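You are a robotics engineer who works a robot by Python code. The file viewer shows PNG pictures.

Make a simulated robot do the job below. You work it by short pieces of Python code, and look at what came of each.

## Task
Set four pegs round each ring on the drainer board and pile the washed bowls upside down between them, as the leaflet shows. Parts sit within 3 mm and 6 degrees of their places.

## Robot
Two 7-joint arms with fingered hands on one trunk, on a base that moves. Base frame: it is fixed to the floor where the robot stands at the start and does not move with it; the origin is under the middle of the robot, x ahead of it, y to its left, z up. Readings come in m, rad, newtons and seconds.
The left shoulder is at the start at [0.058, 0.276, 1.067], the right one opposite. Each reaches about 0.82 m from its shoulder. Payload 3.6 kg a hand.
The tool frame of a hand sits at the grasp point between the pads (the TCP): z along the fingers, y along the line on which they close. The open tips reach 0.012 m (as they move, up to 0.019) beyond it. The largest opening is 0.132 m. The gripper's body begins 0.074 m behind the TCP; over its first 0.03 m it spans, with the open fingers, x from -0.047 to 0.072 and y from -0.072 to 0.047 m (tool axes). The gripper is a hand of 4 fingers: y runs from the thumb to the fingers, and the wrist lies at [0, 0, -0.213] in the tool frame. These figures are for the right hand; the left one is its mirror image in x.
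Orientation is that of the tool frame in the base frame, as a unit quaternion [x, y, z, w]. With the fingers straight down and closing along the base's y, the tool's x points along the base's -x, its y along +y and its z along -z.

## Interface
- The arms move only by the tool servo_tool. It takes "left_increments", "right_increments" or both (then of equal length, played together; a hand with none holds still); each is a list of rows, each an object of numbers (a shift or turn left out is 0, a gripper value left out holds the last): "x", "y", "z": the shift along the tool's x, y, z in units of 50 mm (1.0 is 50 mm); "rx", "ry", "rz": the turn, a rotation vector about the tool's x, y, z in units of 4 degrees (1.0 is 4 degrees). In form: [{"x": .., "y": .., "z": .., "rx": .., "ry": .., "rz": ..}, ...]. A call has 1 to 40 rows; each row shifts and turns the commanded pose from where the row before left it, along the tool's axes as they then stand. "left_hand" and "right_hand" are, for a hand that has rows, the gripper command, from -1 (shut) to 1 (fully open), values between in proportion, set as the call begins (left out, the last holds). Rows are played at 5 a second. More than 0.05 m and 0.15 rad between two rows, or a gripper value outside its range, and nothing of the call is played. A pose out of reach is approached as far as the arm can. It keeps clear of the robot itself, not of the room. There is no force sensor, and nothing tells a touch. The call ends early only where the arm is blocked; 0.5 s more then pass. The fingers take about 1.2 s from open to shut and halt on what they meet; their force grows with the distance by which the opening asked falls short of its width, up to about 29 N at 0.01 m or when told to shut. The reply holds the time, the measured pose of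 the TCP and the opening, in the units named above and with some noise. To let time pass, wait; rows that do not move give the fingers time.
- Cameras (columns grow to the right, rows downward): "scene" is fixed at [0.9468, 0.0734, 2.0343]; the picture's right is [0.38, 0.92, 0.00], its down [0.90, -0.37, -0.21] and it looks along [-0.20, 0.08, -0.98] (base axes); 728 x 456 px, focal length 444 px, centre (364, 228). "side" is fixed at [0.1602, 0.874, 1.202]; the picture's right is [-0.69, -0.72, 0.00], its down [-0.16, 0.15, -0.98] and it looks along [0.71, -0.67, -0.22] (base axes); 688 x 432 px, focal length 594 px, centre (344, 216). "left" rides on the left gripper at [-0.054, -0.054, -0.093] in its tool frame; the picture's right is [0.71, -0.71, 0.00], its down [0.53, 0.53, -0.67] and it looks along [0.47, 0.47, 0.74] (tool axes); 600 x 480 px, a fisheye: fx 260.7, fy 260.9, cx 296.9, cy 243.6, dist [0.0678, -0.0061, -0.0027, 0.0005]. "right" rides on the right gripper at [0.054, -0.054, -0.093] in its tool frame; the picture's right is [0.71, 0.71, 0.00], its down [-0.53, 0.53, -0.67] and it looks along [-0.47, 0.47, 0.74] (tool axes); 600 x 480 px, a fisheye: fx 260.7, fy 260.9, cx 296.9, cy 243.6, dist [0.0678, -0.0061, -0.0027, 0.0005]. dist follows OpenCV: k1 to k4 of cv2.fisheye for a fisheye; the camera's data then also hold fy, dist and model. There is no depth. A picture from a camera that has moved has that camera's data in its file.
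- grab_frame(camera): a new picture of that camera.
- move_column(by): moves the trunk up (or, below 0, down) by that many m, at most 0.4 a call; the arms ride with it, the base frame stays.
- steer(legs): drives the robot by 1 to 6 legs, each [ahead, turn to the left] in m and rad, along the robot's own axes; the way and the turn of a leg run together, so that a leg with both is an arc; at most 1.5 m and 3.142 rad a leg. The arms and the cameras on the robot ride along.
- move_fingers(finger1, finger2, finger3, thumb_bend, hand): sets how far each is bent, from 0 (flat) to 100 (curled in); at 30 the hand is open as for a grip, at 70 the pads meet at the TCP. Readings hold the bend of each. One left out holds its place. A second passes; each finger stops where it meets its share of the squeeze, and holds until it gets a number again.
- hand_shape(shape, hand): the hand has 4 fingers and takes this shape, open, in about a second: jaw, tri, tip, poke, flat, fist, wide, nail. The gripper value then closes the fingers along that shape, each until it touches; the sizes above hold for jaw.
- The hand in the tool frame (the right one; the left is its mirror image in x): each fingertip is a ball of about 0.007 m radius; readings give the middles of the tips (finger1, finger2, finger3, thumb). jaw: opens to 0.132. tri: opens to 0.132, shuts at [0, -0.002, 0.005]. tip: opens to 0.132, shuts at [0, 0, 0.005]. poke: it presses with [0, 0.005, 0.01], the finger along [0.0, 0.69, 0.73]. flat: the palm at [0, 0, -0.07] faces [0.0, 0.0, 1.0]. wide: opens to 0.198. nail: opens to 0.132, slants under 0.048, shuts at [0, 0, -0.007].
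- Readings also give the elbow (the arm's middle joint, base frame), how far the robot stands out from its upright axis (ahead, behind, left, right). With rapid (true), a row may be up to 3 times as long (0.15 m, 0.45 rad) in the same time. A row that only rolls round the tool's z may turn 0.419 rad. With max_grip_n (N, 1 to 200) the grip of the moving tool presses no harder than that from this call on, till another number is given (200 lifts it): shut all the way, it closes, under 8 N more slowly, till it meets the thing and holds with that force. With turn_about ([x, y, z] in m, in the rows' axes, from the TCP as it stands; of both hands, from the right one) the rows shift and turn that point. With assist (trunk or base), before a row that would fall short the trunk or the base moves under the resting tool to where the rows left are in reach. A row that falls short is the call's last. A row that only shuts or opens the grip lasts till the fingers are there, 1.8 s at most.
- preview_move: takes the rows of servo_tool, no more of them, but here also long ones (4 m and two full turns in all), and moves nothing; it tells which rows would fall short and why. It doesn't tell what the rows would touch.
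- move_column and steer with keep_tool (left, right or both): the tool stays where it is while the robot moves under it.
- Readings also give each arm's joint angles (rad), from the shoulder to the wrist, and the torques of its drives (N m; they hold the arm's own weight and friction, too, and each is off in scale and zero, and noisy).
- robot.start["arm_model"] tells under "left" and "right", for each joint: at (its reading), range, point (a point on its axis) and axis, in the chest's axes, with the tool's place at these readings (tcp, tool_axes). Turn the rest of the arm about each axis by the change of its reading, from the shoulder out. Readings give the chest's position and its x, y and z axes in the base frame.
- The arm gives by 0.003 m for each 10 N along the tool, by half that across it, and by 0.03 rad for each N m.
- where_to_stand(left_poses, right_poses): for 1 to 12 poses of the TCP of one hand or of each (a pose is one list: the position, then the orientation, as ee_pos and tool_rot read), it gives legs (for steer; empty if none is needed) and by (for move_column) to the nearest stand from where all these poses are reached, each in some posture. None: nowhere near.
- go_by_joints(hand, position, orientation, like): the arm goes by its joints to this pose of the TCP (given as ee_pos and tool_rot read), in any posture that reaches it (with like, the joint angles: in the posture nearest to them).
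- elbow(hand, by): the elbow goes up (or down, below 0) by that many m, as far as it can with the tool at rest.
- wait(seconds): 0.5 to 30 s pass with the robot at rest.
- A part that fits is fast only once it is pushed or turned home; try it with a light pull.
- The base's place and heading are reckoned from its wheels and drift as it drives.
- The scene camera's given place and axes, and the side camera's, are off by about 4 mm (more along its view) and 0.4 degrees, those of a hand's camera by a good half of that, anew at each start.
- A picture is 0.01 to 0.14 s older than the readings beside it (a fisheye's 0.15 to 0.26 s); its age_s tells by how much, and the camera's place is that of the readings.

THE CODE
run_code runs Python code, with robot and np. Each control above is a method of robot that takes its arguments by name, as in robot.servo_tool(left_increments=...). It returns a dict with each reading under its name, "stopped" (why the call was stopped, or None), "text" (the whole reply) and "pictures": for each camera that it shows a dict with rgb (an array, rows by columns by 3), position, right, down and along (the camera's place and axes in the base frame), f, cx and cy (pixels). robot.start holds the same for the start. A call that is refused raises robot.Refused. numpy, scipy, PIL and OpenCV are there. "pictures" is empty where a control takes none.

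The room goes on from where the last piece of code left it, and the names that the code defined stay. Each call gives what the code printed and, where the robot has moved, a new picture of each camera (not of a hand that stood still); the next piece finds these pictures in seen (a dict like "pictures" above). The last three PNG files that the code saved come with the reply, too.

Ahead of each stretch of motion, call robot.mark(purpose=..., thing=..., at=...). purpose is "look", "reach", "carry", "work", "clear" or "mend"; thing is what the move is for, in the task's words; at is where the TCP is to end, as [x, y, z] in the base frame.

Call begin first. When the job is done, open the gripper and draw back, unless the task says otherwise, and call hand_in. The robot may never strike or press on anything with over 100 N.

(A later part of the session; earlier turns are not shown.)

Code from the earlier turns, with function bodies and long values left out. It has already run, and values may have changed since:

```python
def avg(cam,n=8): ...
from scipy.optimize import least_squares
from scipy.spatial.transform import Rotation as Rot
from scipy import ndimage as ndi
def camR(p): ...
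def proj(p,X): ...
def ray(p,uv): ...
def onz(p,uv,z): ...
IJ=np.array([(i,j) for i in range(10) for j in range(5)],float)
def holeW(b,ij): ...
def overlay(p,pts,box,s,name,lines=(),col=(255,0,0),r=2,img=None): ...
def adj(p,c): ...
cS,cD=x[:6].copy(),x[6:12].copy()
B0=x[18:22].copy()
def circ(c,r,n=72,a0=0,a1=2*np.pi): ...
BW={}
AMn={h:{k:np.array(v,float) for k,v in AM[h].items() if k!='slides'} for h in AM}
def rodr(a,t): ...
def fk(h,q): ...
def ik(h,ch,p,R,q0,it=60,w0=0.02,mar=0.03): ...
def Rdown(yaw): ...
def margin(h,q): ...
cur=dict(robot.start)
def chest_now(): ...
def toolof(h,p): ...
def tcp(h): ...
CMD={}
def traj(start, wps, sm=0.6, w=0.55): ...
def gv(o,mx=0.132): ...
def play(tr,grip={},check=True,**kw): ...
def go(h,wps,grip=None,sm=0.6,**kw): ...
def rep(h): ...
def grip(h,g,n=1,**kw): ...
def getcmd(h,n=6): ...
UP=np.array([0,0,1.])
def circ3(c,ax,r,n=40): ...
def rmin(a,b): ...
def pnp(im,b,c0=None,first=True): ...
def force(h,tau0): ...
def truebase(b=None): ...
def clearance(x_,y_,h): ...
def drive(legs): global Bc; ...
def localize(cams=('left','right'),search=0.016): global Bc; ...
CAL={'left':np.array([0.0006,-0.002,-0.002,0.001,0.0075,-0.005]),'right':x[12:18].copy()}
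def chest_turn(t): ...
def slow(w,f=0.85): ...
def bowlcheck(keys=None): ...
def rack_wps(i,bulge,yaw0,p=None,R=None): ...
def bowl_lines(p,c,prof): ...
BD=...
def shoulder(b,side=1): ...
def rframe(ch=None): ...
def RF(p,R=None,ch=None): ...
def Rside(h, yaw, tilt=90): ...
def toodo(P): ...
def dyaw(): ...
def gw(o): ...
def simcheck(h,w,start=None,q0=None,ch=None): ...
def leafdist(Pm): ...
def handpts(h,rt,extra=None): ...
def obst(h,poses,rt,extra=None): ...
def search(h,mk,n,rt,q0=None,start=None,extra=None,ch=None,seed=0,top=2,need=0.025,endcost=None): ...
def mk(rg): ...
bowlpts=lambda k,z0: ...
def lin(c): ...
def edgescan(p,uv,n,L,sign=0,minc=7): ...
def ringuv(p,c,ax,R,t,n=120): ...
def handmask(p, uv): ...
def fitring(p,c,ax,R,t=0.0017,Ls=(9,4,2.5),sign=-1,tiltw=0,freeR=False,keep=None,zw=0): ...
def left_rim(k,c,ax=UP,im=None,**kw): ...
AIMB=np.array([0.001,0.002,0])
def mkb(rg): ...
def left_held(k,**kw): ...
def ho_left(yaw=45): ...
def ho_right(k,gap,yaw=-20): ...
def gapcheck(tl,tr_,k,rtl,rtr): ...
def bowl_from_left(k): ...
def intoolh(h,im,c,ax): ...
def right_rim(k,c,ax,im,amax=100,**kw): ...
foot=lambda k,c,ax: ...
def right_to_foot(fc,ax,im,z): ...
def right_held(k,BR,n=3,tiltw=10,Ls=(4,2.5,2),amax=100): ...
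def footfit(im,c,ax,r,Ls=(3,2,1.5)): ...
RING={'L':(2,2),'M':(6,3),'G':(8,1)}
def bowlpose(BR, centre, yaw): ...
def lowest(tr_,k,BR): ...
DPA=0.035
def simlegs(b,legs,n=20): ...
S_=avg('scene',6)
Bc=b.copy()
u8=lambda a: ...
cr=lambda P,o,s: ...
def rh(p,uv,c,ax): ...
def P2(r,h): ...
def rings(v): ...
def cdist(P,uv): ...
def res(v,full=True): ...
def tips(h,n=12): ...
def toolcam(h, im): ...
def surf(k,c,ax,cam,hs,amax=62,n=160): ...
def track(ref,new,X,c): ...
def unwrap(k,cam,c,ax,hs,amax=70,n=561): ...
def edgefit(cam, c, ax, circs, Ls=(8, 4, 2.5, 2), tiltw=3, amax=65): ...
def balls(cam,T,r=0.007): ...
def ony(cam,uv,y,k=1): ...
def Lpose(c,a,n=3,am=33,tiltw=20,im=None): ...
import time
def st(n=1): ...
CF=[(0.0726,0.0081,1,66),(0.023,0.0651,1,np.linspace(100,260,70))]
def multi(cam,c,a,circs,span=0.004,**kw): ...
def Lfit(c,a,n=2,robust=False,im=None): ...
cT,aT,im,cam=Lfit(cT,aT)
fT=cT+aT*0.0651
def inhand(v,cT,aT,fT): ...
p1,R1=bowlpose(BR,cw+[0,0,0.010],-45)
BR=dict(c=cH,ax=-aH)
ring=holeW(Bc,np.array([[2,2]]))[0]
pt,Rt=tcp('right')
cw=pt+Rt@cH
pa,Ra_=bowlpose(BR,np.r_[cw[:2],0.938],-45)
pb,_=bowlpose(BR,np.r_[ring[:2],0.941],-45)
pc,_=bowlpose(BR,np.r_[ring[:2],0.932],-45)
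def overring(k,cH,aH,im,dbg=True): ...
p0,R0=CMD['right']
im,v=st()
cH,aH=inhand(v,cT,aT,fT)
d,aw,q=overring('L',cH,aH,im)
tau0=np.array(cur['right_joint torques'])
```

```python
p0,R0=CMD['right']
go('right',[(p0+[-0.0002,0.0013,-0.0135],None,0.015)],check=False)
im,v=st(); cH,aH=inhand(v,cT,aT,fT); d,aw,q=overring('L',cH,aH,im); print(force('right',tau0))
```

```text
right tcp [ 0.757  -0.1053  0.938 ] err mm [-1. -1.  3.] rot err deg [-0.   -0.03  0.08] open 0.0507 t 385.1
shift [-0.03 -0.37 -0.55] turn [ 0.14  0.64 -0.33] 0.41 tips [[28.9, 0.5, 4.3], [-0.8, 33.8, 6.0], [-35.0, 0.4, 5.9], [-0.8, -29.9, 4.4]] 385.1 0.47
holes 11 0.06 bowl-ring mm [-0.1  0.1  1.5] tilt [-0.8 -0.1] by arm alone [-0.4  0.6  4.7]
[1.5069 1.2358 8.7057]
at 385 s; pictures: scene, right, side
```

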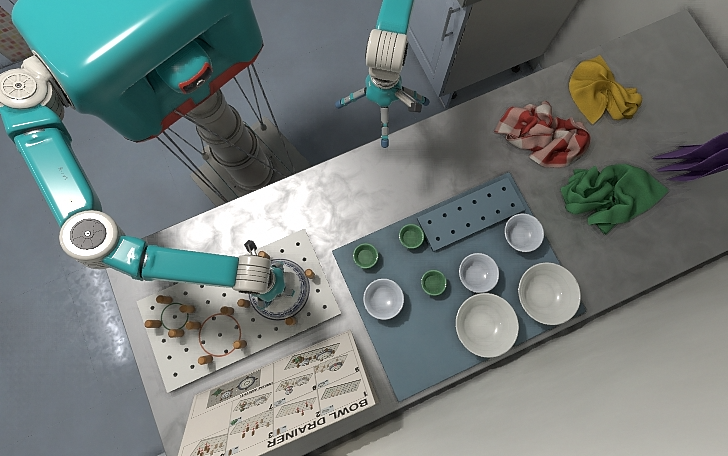

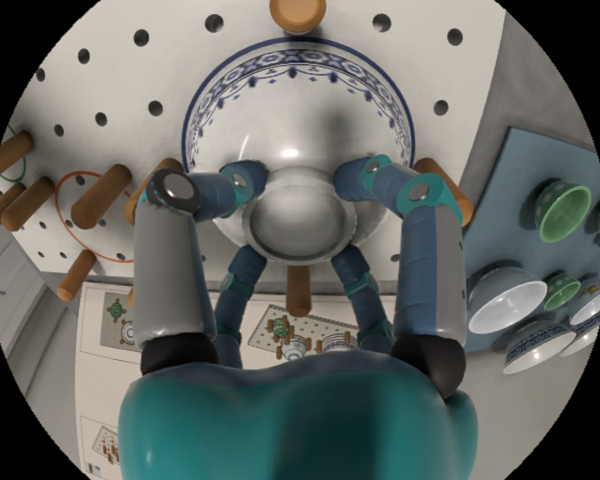

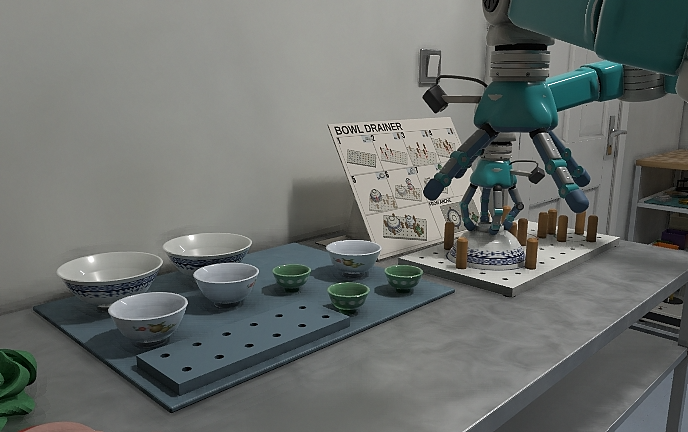

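```python
p0,R0=CMD['right']
robot.mark(purpose='clear',thing='large bowl on the blue ring',at=[float(x) for x in p0+[0,0,0.06]])
play({'right':[(p0,R0),(p0+[0,0,0.001],R0),(p0+[0,0,0.002],R0)]+traj((p0+[0,0,0.002],R0),[(p0+[0,0,0.06],None,0.08)])},{'right':gv(0.07)},check=False); rep('right')
im=avg('right',3); pt,Rt=toolof('right',im); cam=toolcam('right',im)
c_,a_,n_,m_,e=multi(cam,Rt.T@(ring+[0,0,0.004]-pt),Rt.T@UP,CF,span=0.002,Ls=(3,2),tiltw=10); print(n_,m_); d,aw,q=overring('L',c_,a_,im)
for h in('left','right'):
    print(h,[np.round(j['range'],2).tolist() for j in robot.start['arm_model'][h]['joints']] if 'joints' in robot.start['arm_model'][h] else robot.start['arm_model'][h])
```

```text
right tcp [ 0.7587 -0.1041  0.996 ] err mm [0.7 0.2 1. ] rot err deg [0.07 0.15 0.24] open 0.07 t 389.0
157 0.14833592679819887
holes 16 0.08 bowl-ring mm [-0.5  0.2  1.1] tilt [ 0.1 -0.1] by arm alone [-0.3  1.1  3.3]
left {'at': [1.67691, 1.53851, -0.89343, 1.88199, -1.06465, 2.01114, -0.68033], 'range': [[-1.15192, 2.96706], [-0.40143, 2.56563], [-2.56563, 2.56563], [0.03491, 2.51327], [-2.86234, 2.86234], [-2.00713, 2.00713], [-3.00197, 3.00197]], 'point': [[0.019, 0.2145, 0.0015], [0.0389, 0.276, 0.0227], [0.0693, 0.3596, 0.052], [0.1595, 0.5414, 0.1376], [0.2237, 0.4975, 0.195], [0.3283, 0.3601, 0.2873], [0.3327, 0.36, 0.2325]], 'axis': [[0.0003, -0.9553, -0.2956], [-0.1068, -0.2939, 0.9499], [-0.3241, -0.8928, -0.3127], [0.6723, 0.0152, -0.7401], [-0.5344, 0.7019, -0.471], [0.774, 0.6302, 0.0609], [-0.0794, 0.0011, 0.9968]], 'slides': [False, False, False, False, False, False, False], 'tcp': [0.3452, 0.3598, 0.0751], 'tool_axes': [[-0.9968, -0.0015, -0.0794], [-0.0014, 1.0, -0.0012], [0.0794, -0.0011, -0.9968]]}
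right {'at': [2.12389, 0.66375, -1.06535, 1.31371, 2.04814, -2.01097, -0.27594], 'range': [[-1.15192, 2.96706], [-0.40143, 2.56563], [-2.56563, 2.56563], [0.03491, 2.51327], [-2.86234, 2.86234], [-2.00713, 2.00713], [-3.00197, 3.00197]], 'point': [[0.019, -0.2146, 0.0014], [0.036, -0.2736, 0.0307], [0.1104, -0.2918, 0.0845], [0.2843, -0.3066, 0.2191], [0.3262, -0.239, 0.2739], [0.3677, -0.0685, 0.3609], [0.372, -0.0685, 0.3061]], 'axis': [[-0.0003, -0.9554, 0.2955], [0.526, -0.2514, -0.8125], [0.7948, -0.1948, 0.5748], [-0.6068, -0.239, 0.758], [0.212, 0.8705, 0.4442], [0.9592, -0.2724, 0.0759], [0.0788, 0.0001, -0.9969]], 'slides': [False, False, False, False, False, False, False], 'tcp': [0.3845, -0.0685, 0.1487], 'tool_axes': [[-0.9969, -0.0001, -0.0788], [-0.0001, 1.0, 0.0], [0.0788, 0.0001, -0.9969]]}
at 389 s; pictures: scene, right, side
```

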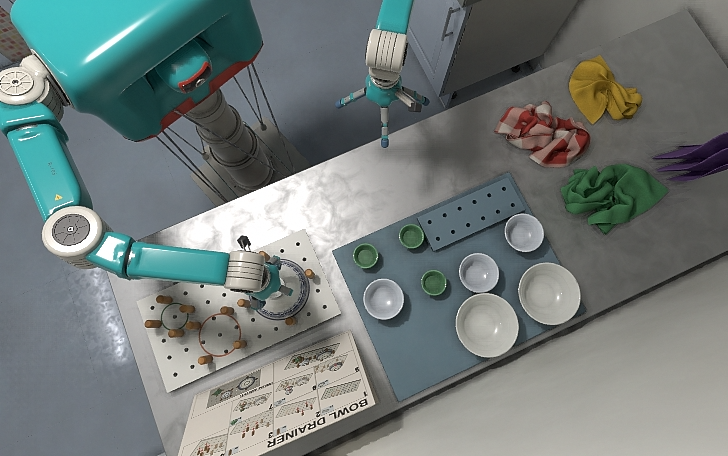

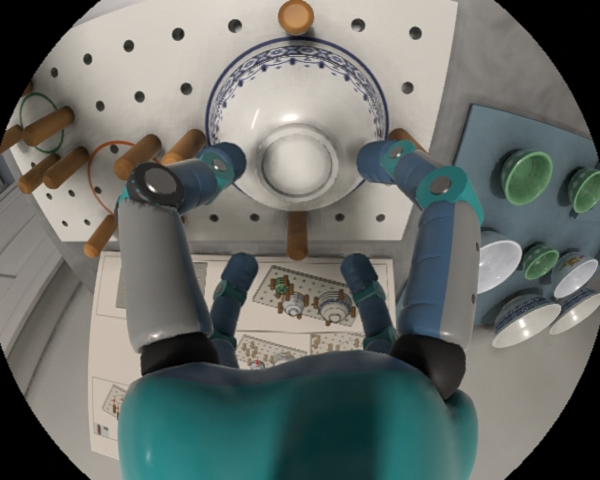

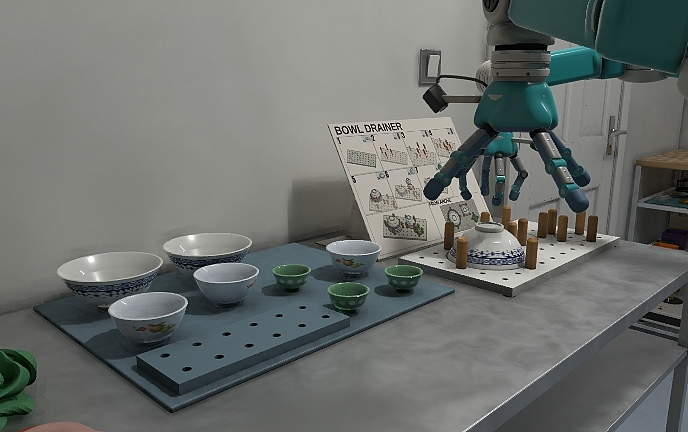

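```python
ch=chest_now(); o,Rz=rframe()
for h in('left','right'):
    t,R,P,A=fk(h,np.array(cur[h+'_joint angles'])); print(h,np.round(P,3).tolist(), np.round(np.linalg.norm(np.diff(P,axis=0),axis=1),3))
def bestq(h,p,R,n=10,seed=0,zmin=0):
    rg=np.random.default_rng(seed); lo,hi=AMn[h]['range'].T; out=[]
    for k in range(n):
        q0=np.array(cur[h+'_joint angles']) if k==0 else lo+(hi-lo)*rg.uniform(0.15,0.85,7)
        for mar in(0.35,0.2,0.1):
            q,e,P=ik(h,ch,p,R,q0,it=40,mar=mar)
            if e<5e-4:
                if P[3,2]>zmin: out.append((margin(h,q)[:6].min(),q,P[3]))
                break
    return max(out,key=lambda a:a[0]) if out else (0,None,None)
t0=time.time()
for tilt in(0,25):
  for x in(0.42,0.52):
    for y in(0.0,0.12):
      for z in(1.12,1.2):
        Rl=Rside('left',45,180-tilt); Rr=Rside('right',-20,tilt); pl=np.array([x,y,z]); pr=pl+Rl[:,2]*0.066
        a=bestq('left',*RF(pl,Rl),n=4,zmin=0.93); b=bestq('right',*RF(pr,Rr),n=4)
        print(tilt,x,y,z,'L',round(a[0],2),None if a[1] is None else (a[1].round(1).tolist(),round(a[2][2],2)),'R',round(b[0],2),None if b[1] is None else b[1].round(1).tolist())
print(time.time()-t0)
```

```text
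left [[0.019, 0.214, 0.002], [0.038, 0.279, 0.014], [0.098, 0.35, 0.011], [0.26, 0.499, 0.012], [0.337, 0.443, 0.032], [0.448, 0.288, 0.074], [0.449, 0.288, 0.019]] [0.068 0.094 0.22  0.097 0.196 0.055]
right [[0.019, -0.215, 0.001], [0.039, -0.277, 0.02], [0.127, -0.307, 0.027], [0.343, -0.35, 0.036], [0.43, -0.309, 0.025], [0.572, -0.178, -0.008], [0.574, -0.178, -0.062]] [0.068 0.094 0.22  0.097 0.196 0.055]
0 0.42 0.0 1.12 L 0.2 ([0.7, -0.2, -0.6, 0.8, 0.2, 1.8, -1.5], np.float64(0.99)) R 0.59 [2.2, 0.5, -1.7, 1.4, 2.3, -1.4, -0.0]
0 0.42 0.0 1.2 L 0.36 ([0.8, 0.0, -0.9, 1.1, -2.5, -1.6, 1.3], np.float64(1.01)) R 0.4 [2.4, 0.5, -1.8, 1.2, 2.5, -1.5, -0.2]
0 0.42 0.12 1.12 L 0.35 ([0.5, 0.1, -0.7, 1.2, 0.4, 1.7, -1.5], np.float64(0.96)) R 0.41 [2.3, 0.1, -1.8, 0.9, 2.5, -1.5, -0.1]
0 0.42 0.12 1.2 L 0.36 ([0.4, -0.0, -0.3, 1.5, 0.1, 1.3, -1.3], np.float64(0.95)) R 0.25 [2.3, 0.0, -1.7, 0.5, 2.4, -1.8, -0.2]
0 0.52 0.0 1.12 L 0 None R 0.47 [2.1, 0.3, -1.9, 0.8, 2.4, -1.5, -0.4]
0 0.52 0.0 1.2 L 0 None R 0.25 [2.3, 0.1, -2.3, 0.4, -0.3, 1.8, 2.5]
0 0.52 0.12 1.12 L 0 None R 0 None
0 0.52 0.12 1.2 L 0.35 ([0.9, 0.2, -0.7, 0.9, 0.7, 1.7, -1.4], np.float64(1.04)) R 0 None
25 0.42 0.0 1.12 L 0.41 ([1.0, 0.3, -1.5, 1.2, 0.9, 1.6, -2.0], np.float64(1.06)) R 0.72 [1.7, 0.8, -1.2, 1.7, 2.0, -1.3, 0.1]
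25 0.42 0.0 1.2 L 0.57 ([1.1, 0.5, -1.4, 1.5, 1.0, 1.4, -2.1], np.float64(1.1)) R 0.58 [1.8, 0.8, -1.1, 1.6, 2.1, -1.4, 0.1]
25 0.42 0.12 1.12 L 0.65 ([0.4, 0.4, -0.6, 1.4, 0.2, 1.4, -1.4], np.float64(0.97)) R 0.73 [1.8, 0.5, -1.2, 1.5, 1.9, -1.3, 0.2]
25 0.42 0.12 1.2 L 0.85 ([0.5, 0.4, -0.6, 1.6, 0.3, 1.1, -1.4], np.float64(0.98)) R 0.59 [1.9, 0.4, -1.1, 1.3, 2.0, -1.4, 0.1]
25 0.52 0.0 1.12 L 0.2 ([1.0, -0.2, -0.0, 0.2, -0.4, 1.8, -1.3], np.float64(1.07)) R 0.61 [1.7, 0.6, -1.2, 1.2, 2.0, -1.4, -0.2]
25 0.52 0.0 1.2 L 0.51 ([0.9, 0.1, -0.7, 0.9, 0.3, 1.4, -1.4], np.float64(1.04)) R 0.46 [1.8, 0.6, -1.1, 1.1, 2.0, -1.5, -0.3]
25 0.52 0.12 1.12 L 0.39 ([0.8, 0.2, -0.6, 0.8, 0.3, 1.6, -1.3], np.float64(1.02)) R 0.61 [1.8, 0.3, -1.2, 0.9, 1.9, -1.4, -0.2]
25 0.52 0.12 1.2 L 0.66 ([0.8, 0.4, -0.6, 1.1, 0.4, 1.3, -1.3], np.float64(1.03)) R 0.45 [2.0, 0.2, -1.1, 0.6, 2.0, -1.6, -0.3]
6.783610105514526
at 389 s; pictures: none, as the robot has not moved
```

```python
print(DPA,BW,truebase())
b0=truebase()
def planlegs(b0,goal,x0,need=0.033,split=None):
    def run(v):
        L=v.reshape(-1,2); b=b0; mc=1
        for g in split:
            b,m=simlegs(b,L[g],n=12); mc=min(mc,m)
        return b,mc
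    c0=min(need,clearance(*b0)-0.0005)
    def f(v):
        L=v.reshape(-1,2); b=b0; pen=[]
        for i,g in enumerate(split):
            b,m=simlegs(b,L[g],n=12); pen.append(max(0,(c0 if i==0 else need)-m)*30)
        return np.r_[(b-goal)*[10,3,4],pen,(v-np.ravel(x0))*0.03]
    s=least_squares(f,np.ravel(x0)); L=s.x.reshape(-1,2); b=b0
    for g in split:
        b,m=simlegs(b,L[g]); print([[round(a,3),round(np.degrees(t),1)] for a,t in L[g]],'->',b[:2].round(3),round(np.degrees(b[2]),1),'min clear',round(m,3))
    return L
D=np.radians
L=planlegs(b0,np.array([0.213,0.33,D(-91)]),[[-0.08,D(-10)],[0,D(-55)],[0,D(-60)],[-0.3,D(5)],[-0.15,D(10)]],split=[[0,1],[2],[3,4]])
L=planlegs(b0,np.array([0.213,0.33,D(-91)]),[[-0.08,D(-10)],[-0.1,D(-115)],[-0.25,D(5)],[-0.15,D(10)]],split=[[0,1],[2,3]])
```

```text
0.035 {'G1': array([0.7773, 0.1457, 0.8925, 0.0327]), 'G2': array([0.7755, 0.2764, 0.8925, 0.0327]), 'G3': array([0.9081, 0.2799, 0.8925, 0.0327]), 'M1': array([0.8976, 0.1445, 0.909 , 0.0507]), 'M2': array([0.9303, 0.3926, 0.909 , 0.0507]), 'M3': array([0.8813, 0.5456, 0.909 , 0.0507]), 'L1': array([1.0542, 0.1691, 0.9215, 0.0767]), 'L2': array([1.0523, 0.3519, 0.9215, 0.0767]), 'L3': array([1.0428, 0.5277, 0.9215, 0.0767])} [ 0.1664 -0.1165  0.3405]
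[[np.float64(-0.078), np.float64(-8.7)], [np.float64(0.011), np.float64(-53.7)]] -> [ 0.127 -0.113] -42.9 min clear 0.028
[[np.float64(0.017), np.float64(-58.7)]] -> [ 0.166 -0.135] -101.7 min clear 0.035
[[np.float64(-0.283), np.float64(6.7)], [np.float64(-0.186), np.float64(4.0)]] -> [0.213 0.33 ] -91.0 min clear 0.033
[[np.float64(-0.033), np.float64(-8.5)], [np.float64(-0.056), np.float64(-113.5)]] -> [ 0.169 -0.106] -102.5 min clear 0.025
[[np.float64(-0.244), np.float64(7.3)], [np.float64(-0.196), np.float64(4.2)]] -> [0.213 0.33 ] -91.0 min clear 0.033
at 389 s; pictures: none, as the robot has not moved
```

```python
def vchest(b):
    c,R=chest_now(); tb=truebase(); dR=rodr([0,0,1],b[2]-tb[2]); p=toodo(np.r_[b[:2],0]); p=np.ravel(p); return np.r_[p[:2],c[2]],dR@R
def inrf(pose,ch=None):
    o,Rz=rframe(ch); return Rz.T@(pose[0]-o),Rz.T@pose[1]
bP=np.array([0.213,0.33,D(-91)]); chP=vchest(bP); startL=RF(*inrf(CMD['left']),ch=chP); qL=np.array(cur['left_joint angles'])
tL2=np.ravel(toodo(BW['L2'][:3])); print(inrf((tL2,np.eye(3)),chP)[0])
dy=np.degrees(Bc[3]-B0[3])
def mk(rg):
    p=np.array([rg.uniform(0.2,0.42),rg.uniform(0.5,0.72),rg.uniform(1.0,1.08)])
    return [(*RF(p,Rdown(D(rg.uniform(60,110))),chP),0.25),(tL2+[0,0,0.06],Rdown(D(30+dy)),0.2),(tL2+[0,0,0.024],None,0.1),(tL2+[0,0,-0.008],None,0.1)]
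o1=search('left',mk,30,0.1,q0=qL,start=startL,ch=chP,need=0.015,top=3)
```

```text
[-0.0366  0.8388  0.9205]
[-0.5   0.23  0.22  0.05] [[0.76, -0.03, 1.0], [1.05, 0.33, 0.98], [1.05, 0.33, 0.94], [1.05, 0.33, 0.91]] [ 0.4   1.77 -2.34  0.87  0.46  0.98 -1.34] elbow z 1.23
[-0.38  0.23  0.22  0.04] [[0.84, -0.04, 1.06], [1.05, 0.33, 0.98], [1.05, 0.33, 0.94], [1.05, 0.33, 0.91]] [ 0.37  1.78 -2.29  0.87  0.44  0.98 -1.33] elbow z 1.23
[-0.3   0.23  0.19  0.02] [[0.81, -0.08, 1.02], [1.05, 0.33, 0.98], [1.05, 0.33, 0.94], [1.05, 0.33, 0.91]] [ 0.31  1.78 -2.2   0.87  0.41  0.97 -1.32] elbow z 1.23
at 389 s; pictures: none, as the robot has not moved
```

```python
def dirv(tilt,az): return np.array([np.sin(D(tilt))*np.cos(D(az)),np.sin(D(tilt))*np.sin(D(az)),-np.cos(D(tilt))])   # tilt from straight down
def aim(R,z,tw=0): return rmin(R[:,2],z)@R@rodr([0,0,1],D(tw))
HU=np.array([0.45,0.13,1.21]); ZU=dirv(170,-90)
gpose=(tL2+[0,0,-0.008],Rdown(D(30+dy))); qg=o1[0][5][-1,:7]; Rg0=inrf(gpose,chP)[1]; pg=inrf(gpose,chP)[0]
def mkf(rg):
    tw=rg.uniform(-50,50)
    p1=np.array([rg.uniform(0.12,0.35),rg.uniform(0.55,0.7),rg.uniform(1.02,1.1)]); R1=aim(Rg0,dirv(rg.uniform(10,50),rg.uniform(-60,60)),tw*rg.uniform(0,1))
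    p2=np.array([rg.uniform(0.38,0.62),rg.uniform(0.34,0.55),rg.uniform(1.03,1.15)]); R2=aim(R1,dirv(rg.uniform(75,120),rg.uniform(-80,30)),tw)
    p3=np.array([rg.uniform(0.42,0.58),rg.uniform(0.27,0.36),rg.uniform(1.12,1.22)]); R3=aim(R2,dirv(rg.uniform(125,155),rg.uniform(-90,10)),tw*0.5)
    R4=aim(R3,ZU)
    return [(gpose[0]+[0,0,0.075],gpose[1],0.1)]+[(*RF(p,R,chP),0.2) for p,R in[(p1,R1),(p2,R2),(p3,R3),(HU,R4)]]
t0=time.time(); o2=search('left',mkf,120,0.085,q0=qg,start=gpose,ch=chP,need=0.015,top=5,extra=bowlpts('L',-0.005)); print(time.time()-t0)
```

```text
[-0.34  0.23  0.14  0.06] [[1.05, 0.33, 0.99], [0.82, -0.02, 1.08], [0.66, -0.23, 1.08], [0.51, -0.15, 1.16], [0.32, -0.12, 1.21]] [ 0.93  0.59 -1.23  1.45  1.    1.65 -0.82] elbow z 1.08
[-0.27  0.23  0.15  0.06] [[1.05, 0.33, 0.99], [0.87, 0.14, 1.02], [0.65, -0.18, 1.07], [0.54, -0.23, 1.2], [0.32, -0.12, 1.21]] [ 0.81  0.53 -1.04  1.45  0.86  1.54  0.12] elbow z 1.05
[-0.24  0.23  0.18  0.06] [[1.05, 0.33, 0.99], [0.89, 0.12, 1.02], [0.63, -0.19, 1.06], [0.54, -0.14, 1.17], [0.32, -0.12, 1.21]] [ 0.95  0.59 -1.26  1.45  1.02  1.67 -2.66] elbow z 1.08
[-0.24  0.23  0.16  0.06] [[1.05, 0.33, 0.99], [0.86, 0.02, 1.07], [0.61, -0.2, 1.15], [0.52, -0.2, 1.13], [0.32, -0.12, 1.21]] [ 0.84  0.55 -1.1   1.45  0.9   1.57 -0.27] elbow z 1.05
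[-0.22  0.2   0.16  0.06] [[1.05, 0.33, 0.99], [0.87, 0.02, 1.1], [0.63, -0.3, 1.12], [0.52, -0.24, 1.15], [0.32, -0.12, 1.21]] [ 1.08  0.62 -1.47  1.45  1.16  1.8  -1.38] elbow z 1.12
89.79217100143433
at 389 s; pictures: none, as the robot has not moved
```

```python
print(onz(adj(S_,cS),[(30,45),(0,68),(5,0),(0,200),(0,455)],0.0))
flipW=[(inrf((p,R),chP),v) for p,R,v in o2[0][4][1:]]; print([np.round(w[0][0],2).tolist() for w in flipW],[np.round(w[0][1][:,2],2).tolist() for w in flipW])
robot.mark(purpose='reach',thing='second large bowl',at=[float(x) for x in tL2])
drive([[-0.075,D(-9)],[0.0,D(-53)]])
tb=localize()
```

```text
[[-1.0359 -0.9755  0.    ]
 [-0.9638 -1.1476  0.    ]
 [-1.353  -1.0358  0.    ]
 [-0.2684 -1.2996  0.    ]
 [ 0.8383 -1.5414  0.    ]]
[[0.33, 0.62, 1.08], [0.54, 0.47, 1.08], [0.46, 0.31, 1.16], [0.45, 0.13, 1.21]] [[0.7, -0.16, -0.69], [0.71, -0.7, 0.09], [0.09, -0.73, 0.68], [0.0, -0.17, 0.98]]
expected [ 0.1193 -0.1083 -0.7416] min clearance 0.028 odometry [ 0.1249 -0.1044 -0.7337]
left [ 0.6692 -0.0242  0.8673 -0.0076] 12 0.39
right [ 0.6682 -0.0238  0.8674  0.0099] 1 0.0
base [ 0.124  -0.1056 -0.7167] -41.1 clearance 0.038
at 393 s; pictures: scene, right, left, side
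```

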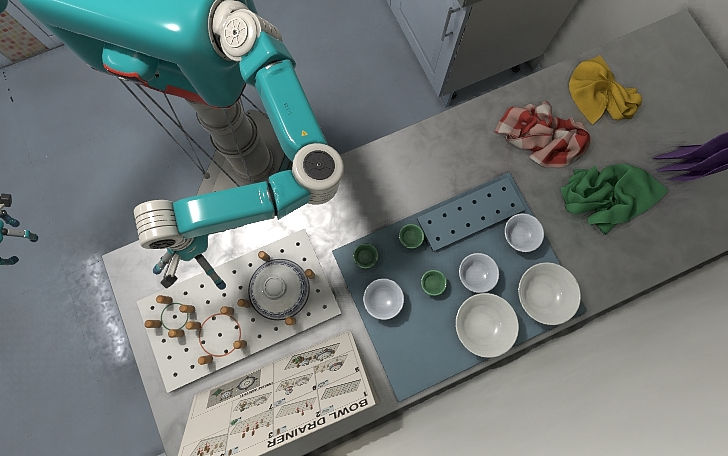

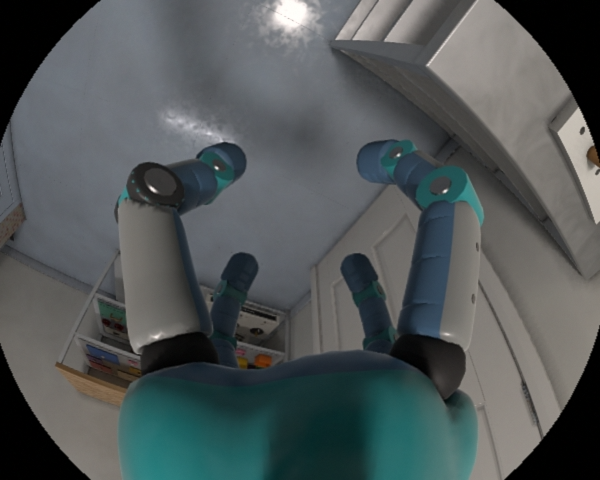

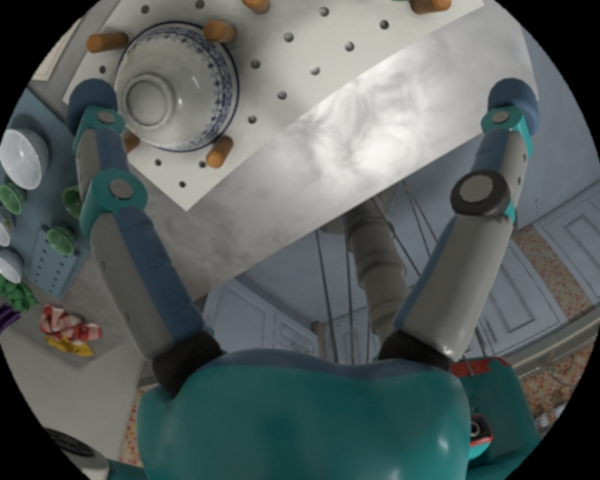

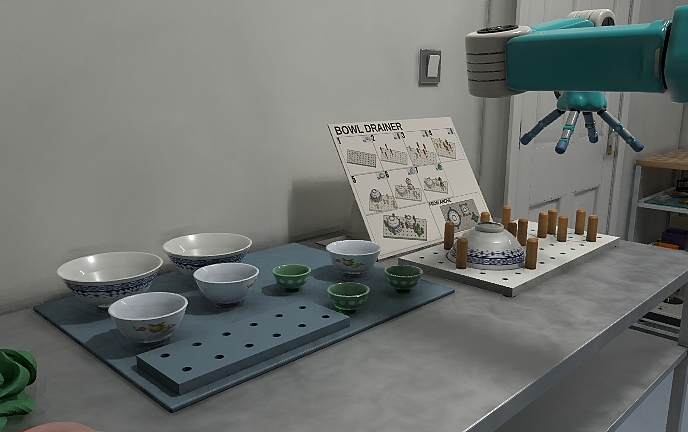

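```python
L=planlegs(truebase(),np.array([0.211,0.33,D(-91)]),[[0,D(-61)],[-0.28,D(7)],[-0.18,D(4)]],split=[[0],[1,2]],need=0.034)
drive(L[:1]); tb=localize(cams=('left',))
```

```text
[[np.float64(0.01), np.float64(-61.2)]] -> [ 0.163 -0.122] -102.2 min clear 0.037
[[np.float64(-0.279), np.float64(7.0)], [np.float64(-0.177), np.float64(4.2)]] -> [0.211 0.33 ] -91.0 min clear 0.034
expected [ 0.1631 -0.1225 -1.7845] min clearance 0.037 odometry [ 0.1742 -0.1209 -1.7862]
left no fit ValueError
base [ 0.1742 -0.1209 -1.7862] -102.3 clearance 0.045
at 397 s; pictures: scene, right, left, side
```

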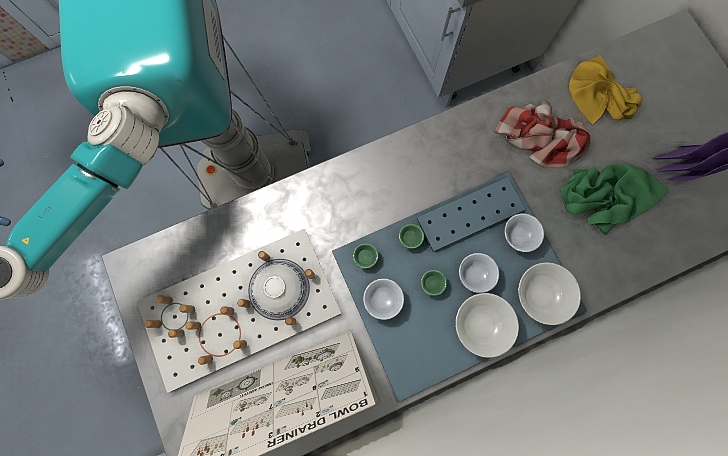

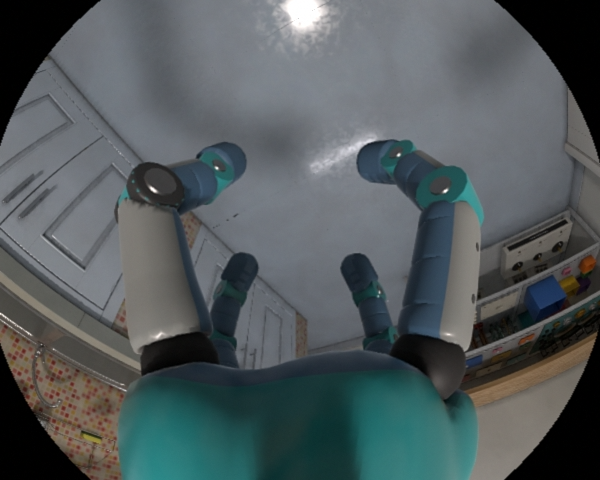

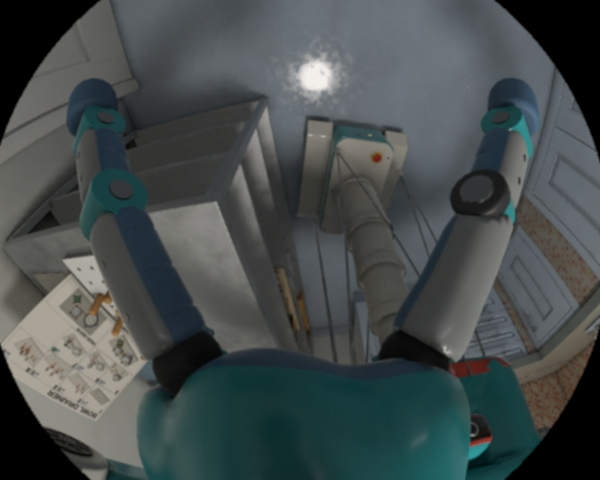

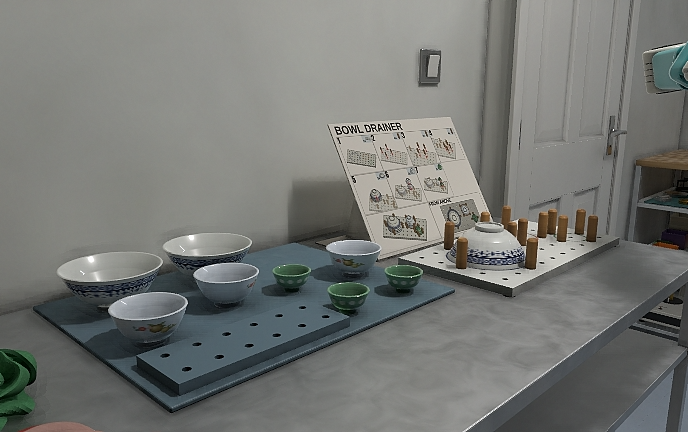

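```python
L=planlegs(truebase(),np.array([0.209,0.33,D(-91)]),[[-0.25,D(9)],[-0.2,D(2)]],split=[[0,1]],need=0.034)
drive(L); tb=localize(cams=('left',))
```

```text
[[np.float64(-0.247), np.float64(9.8)], [np.float64(-0.207), np.float64(1.5)]] -> [0.209 0.33 ] -91.0 min clear 0.04
expected [ 0.209   0.33   -1.5882] min clearance 0.04 odometry [ 0.205   0.3184 -1.5689]
left no fit ValueError
base [ 0.205   0.3184 -1.5689] -89.9 clearance 0.049
at 400 s; pictures: scene, right, left, side
```

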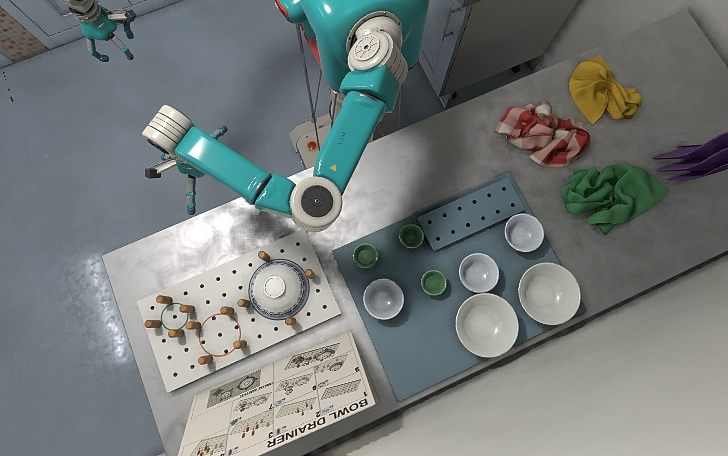

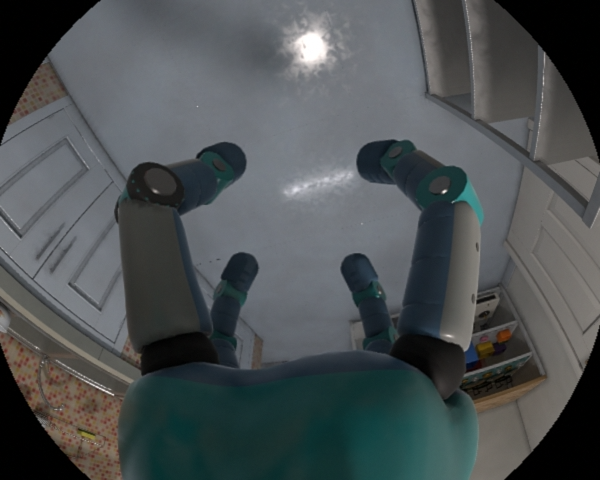

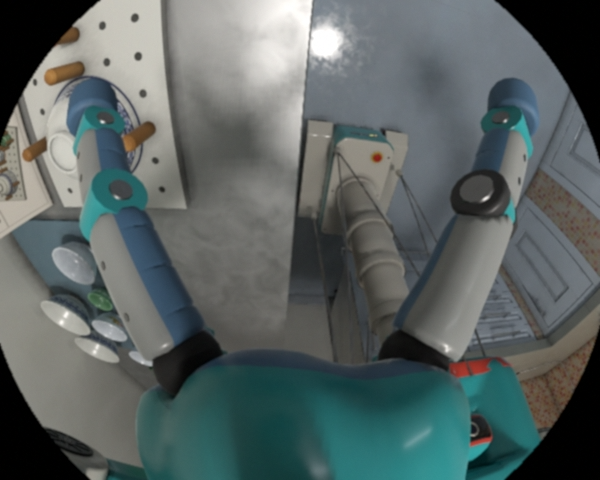

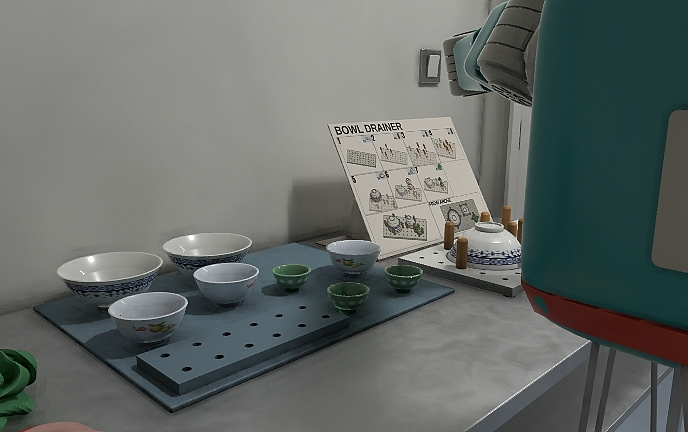

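```python
def blobs(im):
    g=im['rgb'].astype(float).mean(2); bg=ndi.median_filter(g,17); d=ndi.gaussian_filter(bg-g,1.0)/(bg+5); rb=np.abs(im['rgb'][...,0].astype(float)-im['rgb'][...,2])
    lab,n=ndi.label((d>0.25)&(bg>85)); out=[]
    for i,s_ in enumerate(ndi.find_objects(lab)):
        m=lab[s_]==i+1
        if 6<m.sum()<260 and m.mean()>0.5 and rb[s_][m].mean()<22:
            w=d[s_]*m; yy,xx=np.mgrid[s_]; out.append(((w*xx).sum()/w.sum()+.5,(w*yy).sum()/w.sum()+.5))
    return np.array(out)
def loc2(h,rng=0.03,apply=True,n=3):
    global Bc
    im=adj(avg(h,n),CAL[h]); U=blobs(im); ok=ray(im,U)[:,2]<-0.35; U=U[ok]; W=onz(im,U,Bc[2])[:,:2]; best=None; c=chest_now()[0]
    for dth in np.arange(-0.045,0.046,0.005):
        b=Bc.copy(); b[:2]=c[:2]+rodr([0,0,1],dth)[:2,:2]@(Bc[:2]-c[:2]); b[3]+=dth; H=holeW(b,IJ)[:,:2]
        df=(W[:,None]-H[None]).reshape(-1,2); df=df[np.linalg.norm(df,axis=1)<rng]
        for t in df:
            dd=np.linalg.norm(df-t,axis=1); sc=np.exp(-(dd/0.003)**2).sum()-np.linalg.norm(t)*30-abs(dth)*10
            if best is None or sc>best[0]: best=(sc,b+np.r_[t,0,0])
    b=best[1]; dd=np.linalg.norm(W[:,None]-holeW(b,IJ)[None,:,:2],axis=2); m=dd.min(1)<0.005; k=dd.argmin(1)[m]
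    s=least_squares(lambda v:np.r_[(proj(im,holeW(v,IJ[k]))-U[m]).ravel(),(v[2]-Bc[2])*300],b,loss='soft_l1',f_scale=0.5,x_scale=1e-3); b=s.x; e=np.sqrt(np.mean(s.fun**2))
    print(h,'holes',m.sum(),round(e,2),b,'was',Bc,'base',truebase(b))
    if apply and m.sum()>=5 and e<0.8: Bc=np.r_[b[:2],Bc[2],b[3]]
    tb=truebase(); print('base',tb[:2],round(np.degrees(tb[2]),1),'clearance',round(clearance(*tb),3))
    return im,b
im,b=loc2('left',apply=False)
overlay(im,proj(im,holeW(b,IJ)),(0,0,300,300),3.5,'r.png',r=2);
```

```text
left holes 10 0.16 [ 0.6655 -0.0412  0.8669 -0.0209] was [ 0.6692 -0.0242  0.8674 -0.0076] base [ 0.2035  0.3293 -1.5556]
base [0.205  0.3184] -89.9 clearance 0.049
at 400 s; pictures: r.png
```

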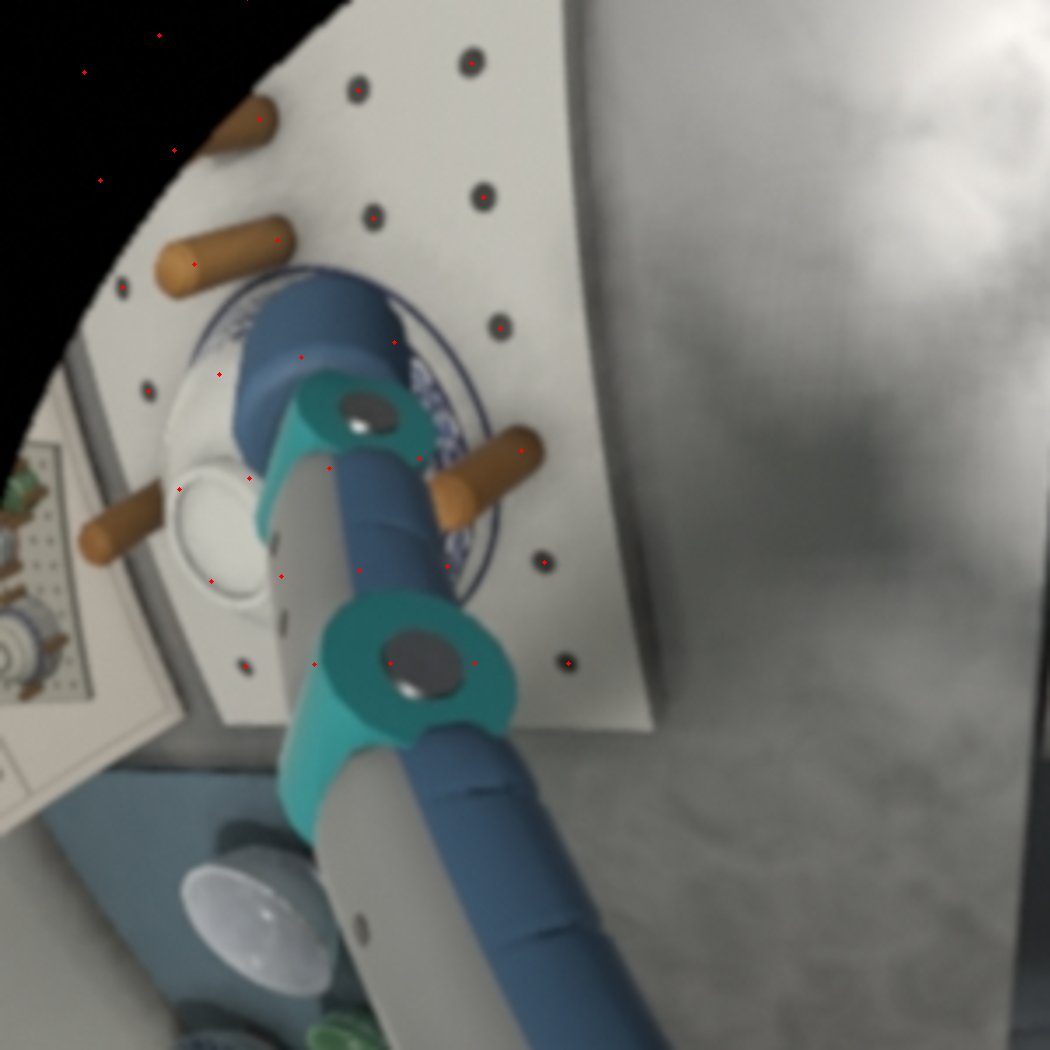

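```python
Bc=np.r_[b[:2],Bc[2],b[3]]; CMD['left']=getcmd('left')
tL2=toodo(BW['L2'][:3]); dy=np.degrees(Bc[3]-B0[3]); Rg_=Rdown(D(30+dy))
w=[(*RF([0.34,0.56,1.03],Rdown(D(85))),0.25),(tL2+[-0.01,-0.02,0.065],Rg_,0.22),(tL2+[0,0,0.026],None,0.1)]
S1=simcheck('left',w+[(tL2+[0,0,-0.009],None,0.1)]); print(obst('left',traj(CMD['left'],w),0.1))
robot.mark(purpose='reach',thing='second large bowl',at=[float(x) for x in tL2])
go('left',w); print(cur['left_joint angles'])
im,c_,a_,e=left_rim('L',tL2,tiltw=30)
overlay(im,e,(0,0,600,400),2,'r.png',r=1,lines=[proj(im,circ3(c_,a_,BD['L']['R'],100))]);
```

```text
left margin 0.24 step 0.20 err 0.000 [ 0.36  1.75 -2.21  0.78  0.35  1.01 -1.26] elbow min z 1.23
0.05419316846807276
left tcp [1.0584 0.2977 0.9483] err mm [-1.2  0.3  1.8] rot err deg [ 0.13 -0.21  0.16] open 0.1884 t 405.2
[0.44, 1.862, -2.175, 0.859, 0.197, 1.014, -1.211]
rim [1.0575 0.298  0.9206] in tool [ 0.8  0.8 27.6] axis deg [-0.1  0.2] R 0.0767 116 0.15
at 405 s; pictures: scene, left, side, r.png
```

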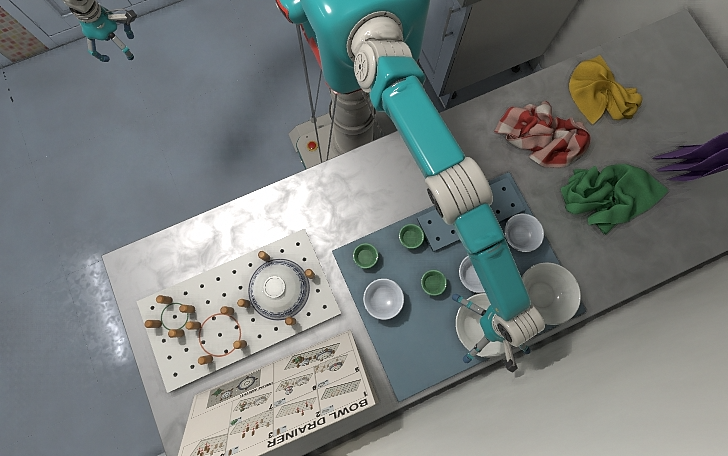

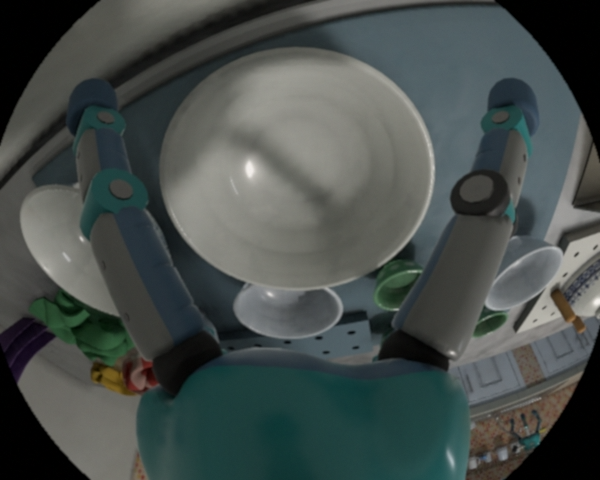

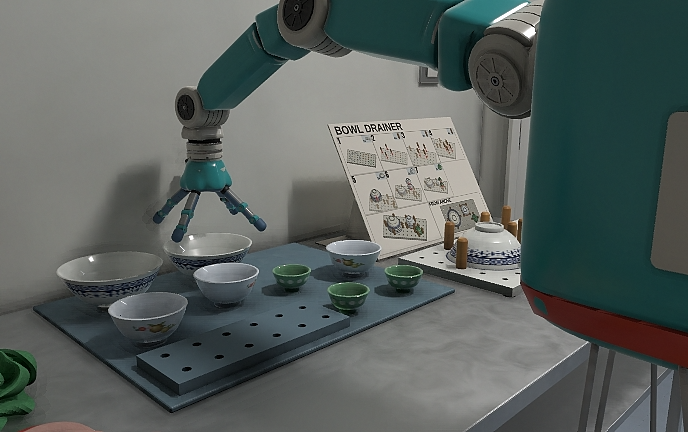

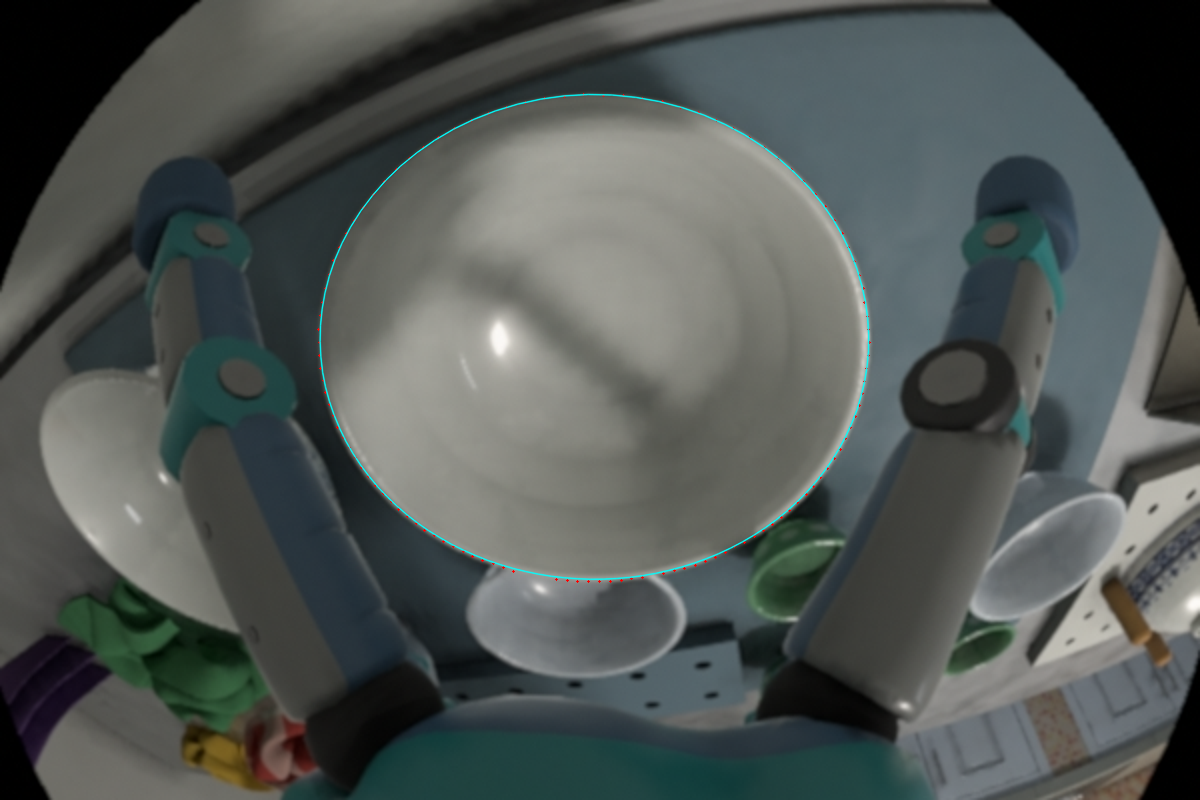

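```python
def left_to(c_,im,zr,aimb=AIMB):
    pt,Rt=toolof('left',im); return CMD['left'][0]+(c_-Rt@(aimb+[0,0,zr]))-pt
pg_=left_to(c_,im,-0.0085)
go('left',[(pg_,None,0.06)],grip=gw(0.176))
im,c_,a_,e=left_rim('L',c_,tiltw=30,Ls=(4,2.5))
grip('left',gw(0.125),n=7); print((np.array(cur['left_fingertips'])*1e3).round(1).tolist())
im,c_,a_,e=left_rim('L',c_,tiltw=10,Ls=(4,2.5)); pt,Rt=toolof('left',im); BT=dict(c=Rt.T@(c_-pt),ax=Rt.T@a_)
robot.mark(purpose='carry',thing='second large bowl',at=[float(x) for x in RF(HU)[0]])
go('left',[(pg_+[0,0,0.003],None,0.008),(pg_+[0,0,0.013],None,0.02)],check=False)
BT2=left_held('L'); print((np.array(cur['left_fingertips'])*1e3).round(1).tolist())
```

```text
left tcp [1.0604 0.2966 0.9123] err mm [-0.2  0.1  2. ] rot err deg [-0.01 -0.14  0.05] open 0.1755 t 407.8
rim [1.058  0.2976 0.92  ] in tool [ 1.7  2.  -7.7] axis deg [-0.2  0.1] R 0.0767 58 0.17
left tcp [1.0593 0.2968 0.9128] err mm [-1.3  0.4  2.5] rot err deg [ 0.21 -0.36 -0.01] open 0.1492 t 410.0
[[-81.9, 1.2, -0.9], [-0.2, 81.4, -1.4], [79.7, -0.1, 0.8], [-0.2, -79.1, 1.1]]
rim [1.0564 0.2982 0.9198] in tool [ 1.9  2.5 -7. ] axis deg [-0.3  0.3] R 0.0767 50 0.16
left tcp [1.0599 0.2973 0.9233] err mm [-0.7  0.8 -0.1] rot err deg [ 0.05 -0.13  0.06] open 0.1487 t 412.1
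rim [1.057  0.2986 0.9301] in tool [ 1.9  2.5 -6.9] axis deg [-0.1  0.4] R 0.0767 45 0.2
[[-81.9, 1.2, -0.9], [-0.2, 81.4, -1.4], [78.9, 0.7, 0.2], [-0.2, -79.1, 1.1]]
at 412 s; pictures: scene, left, side
```

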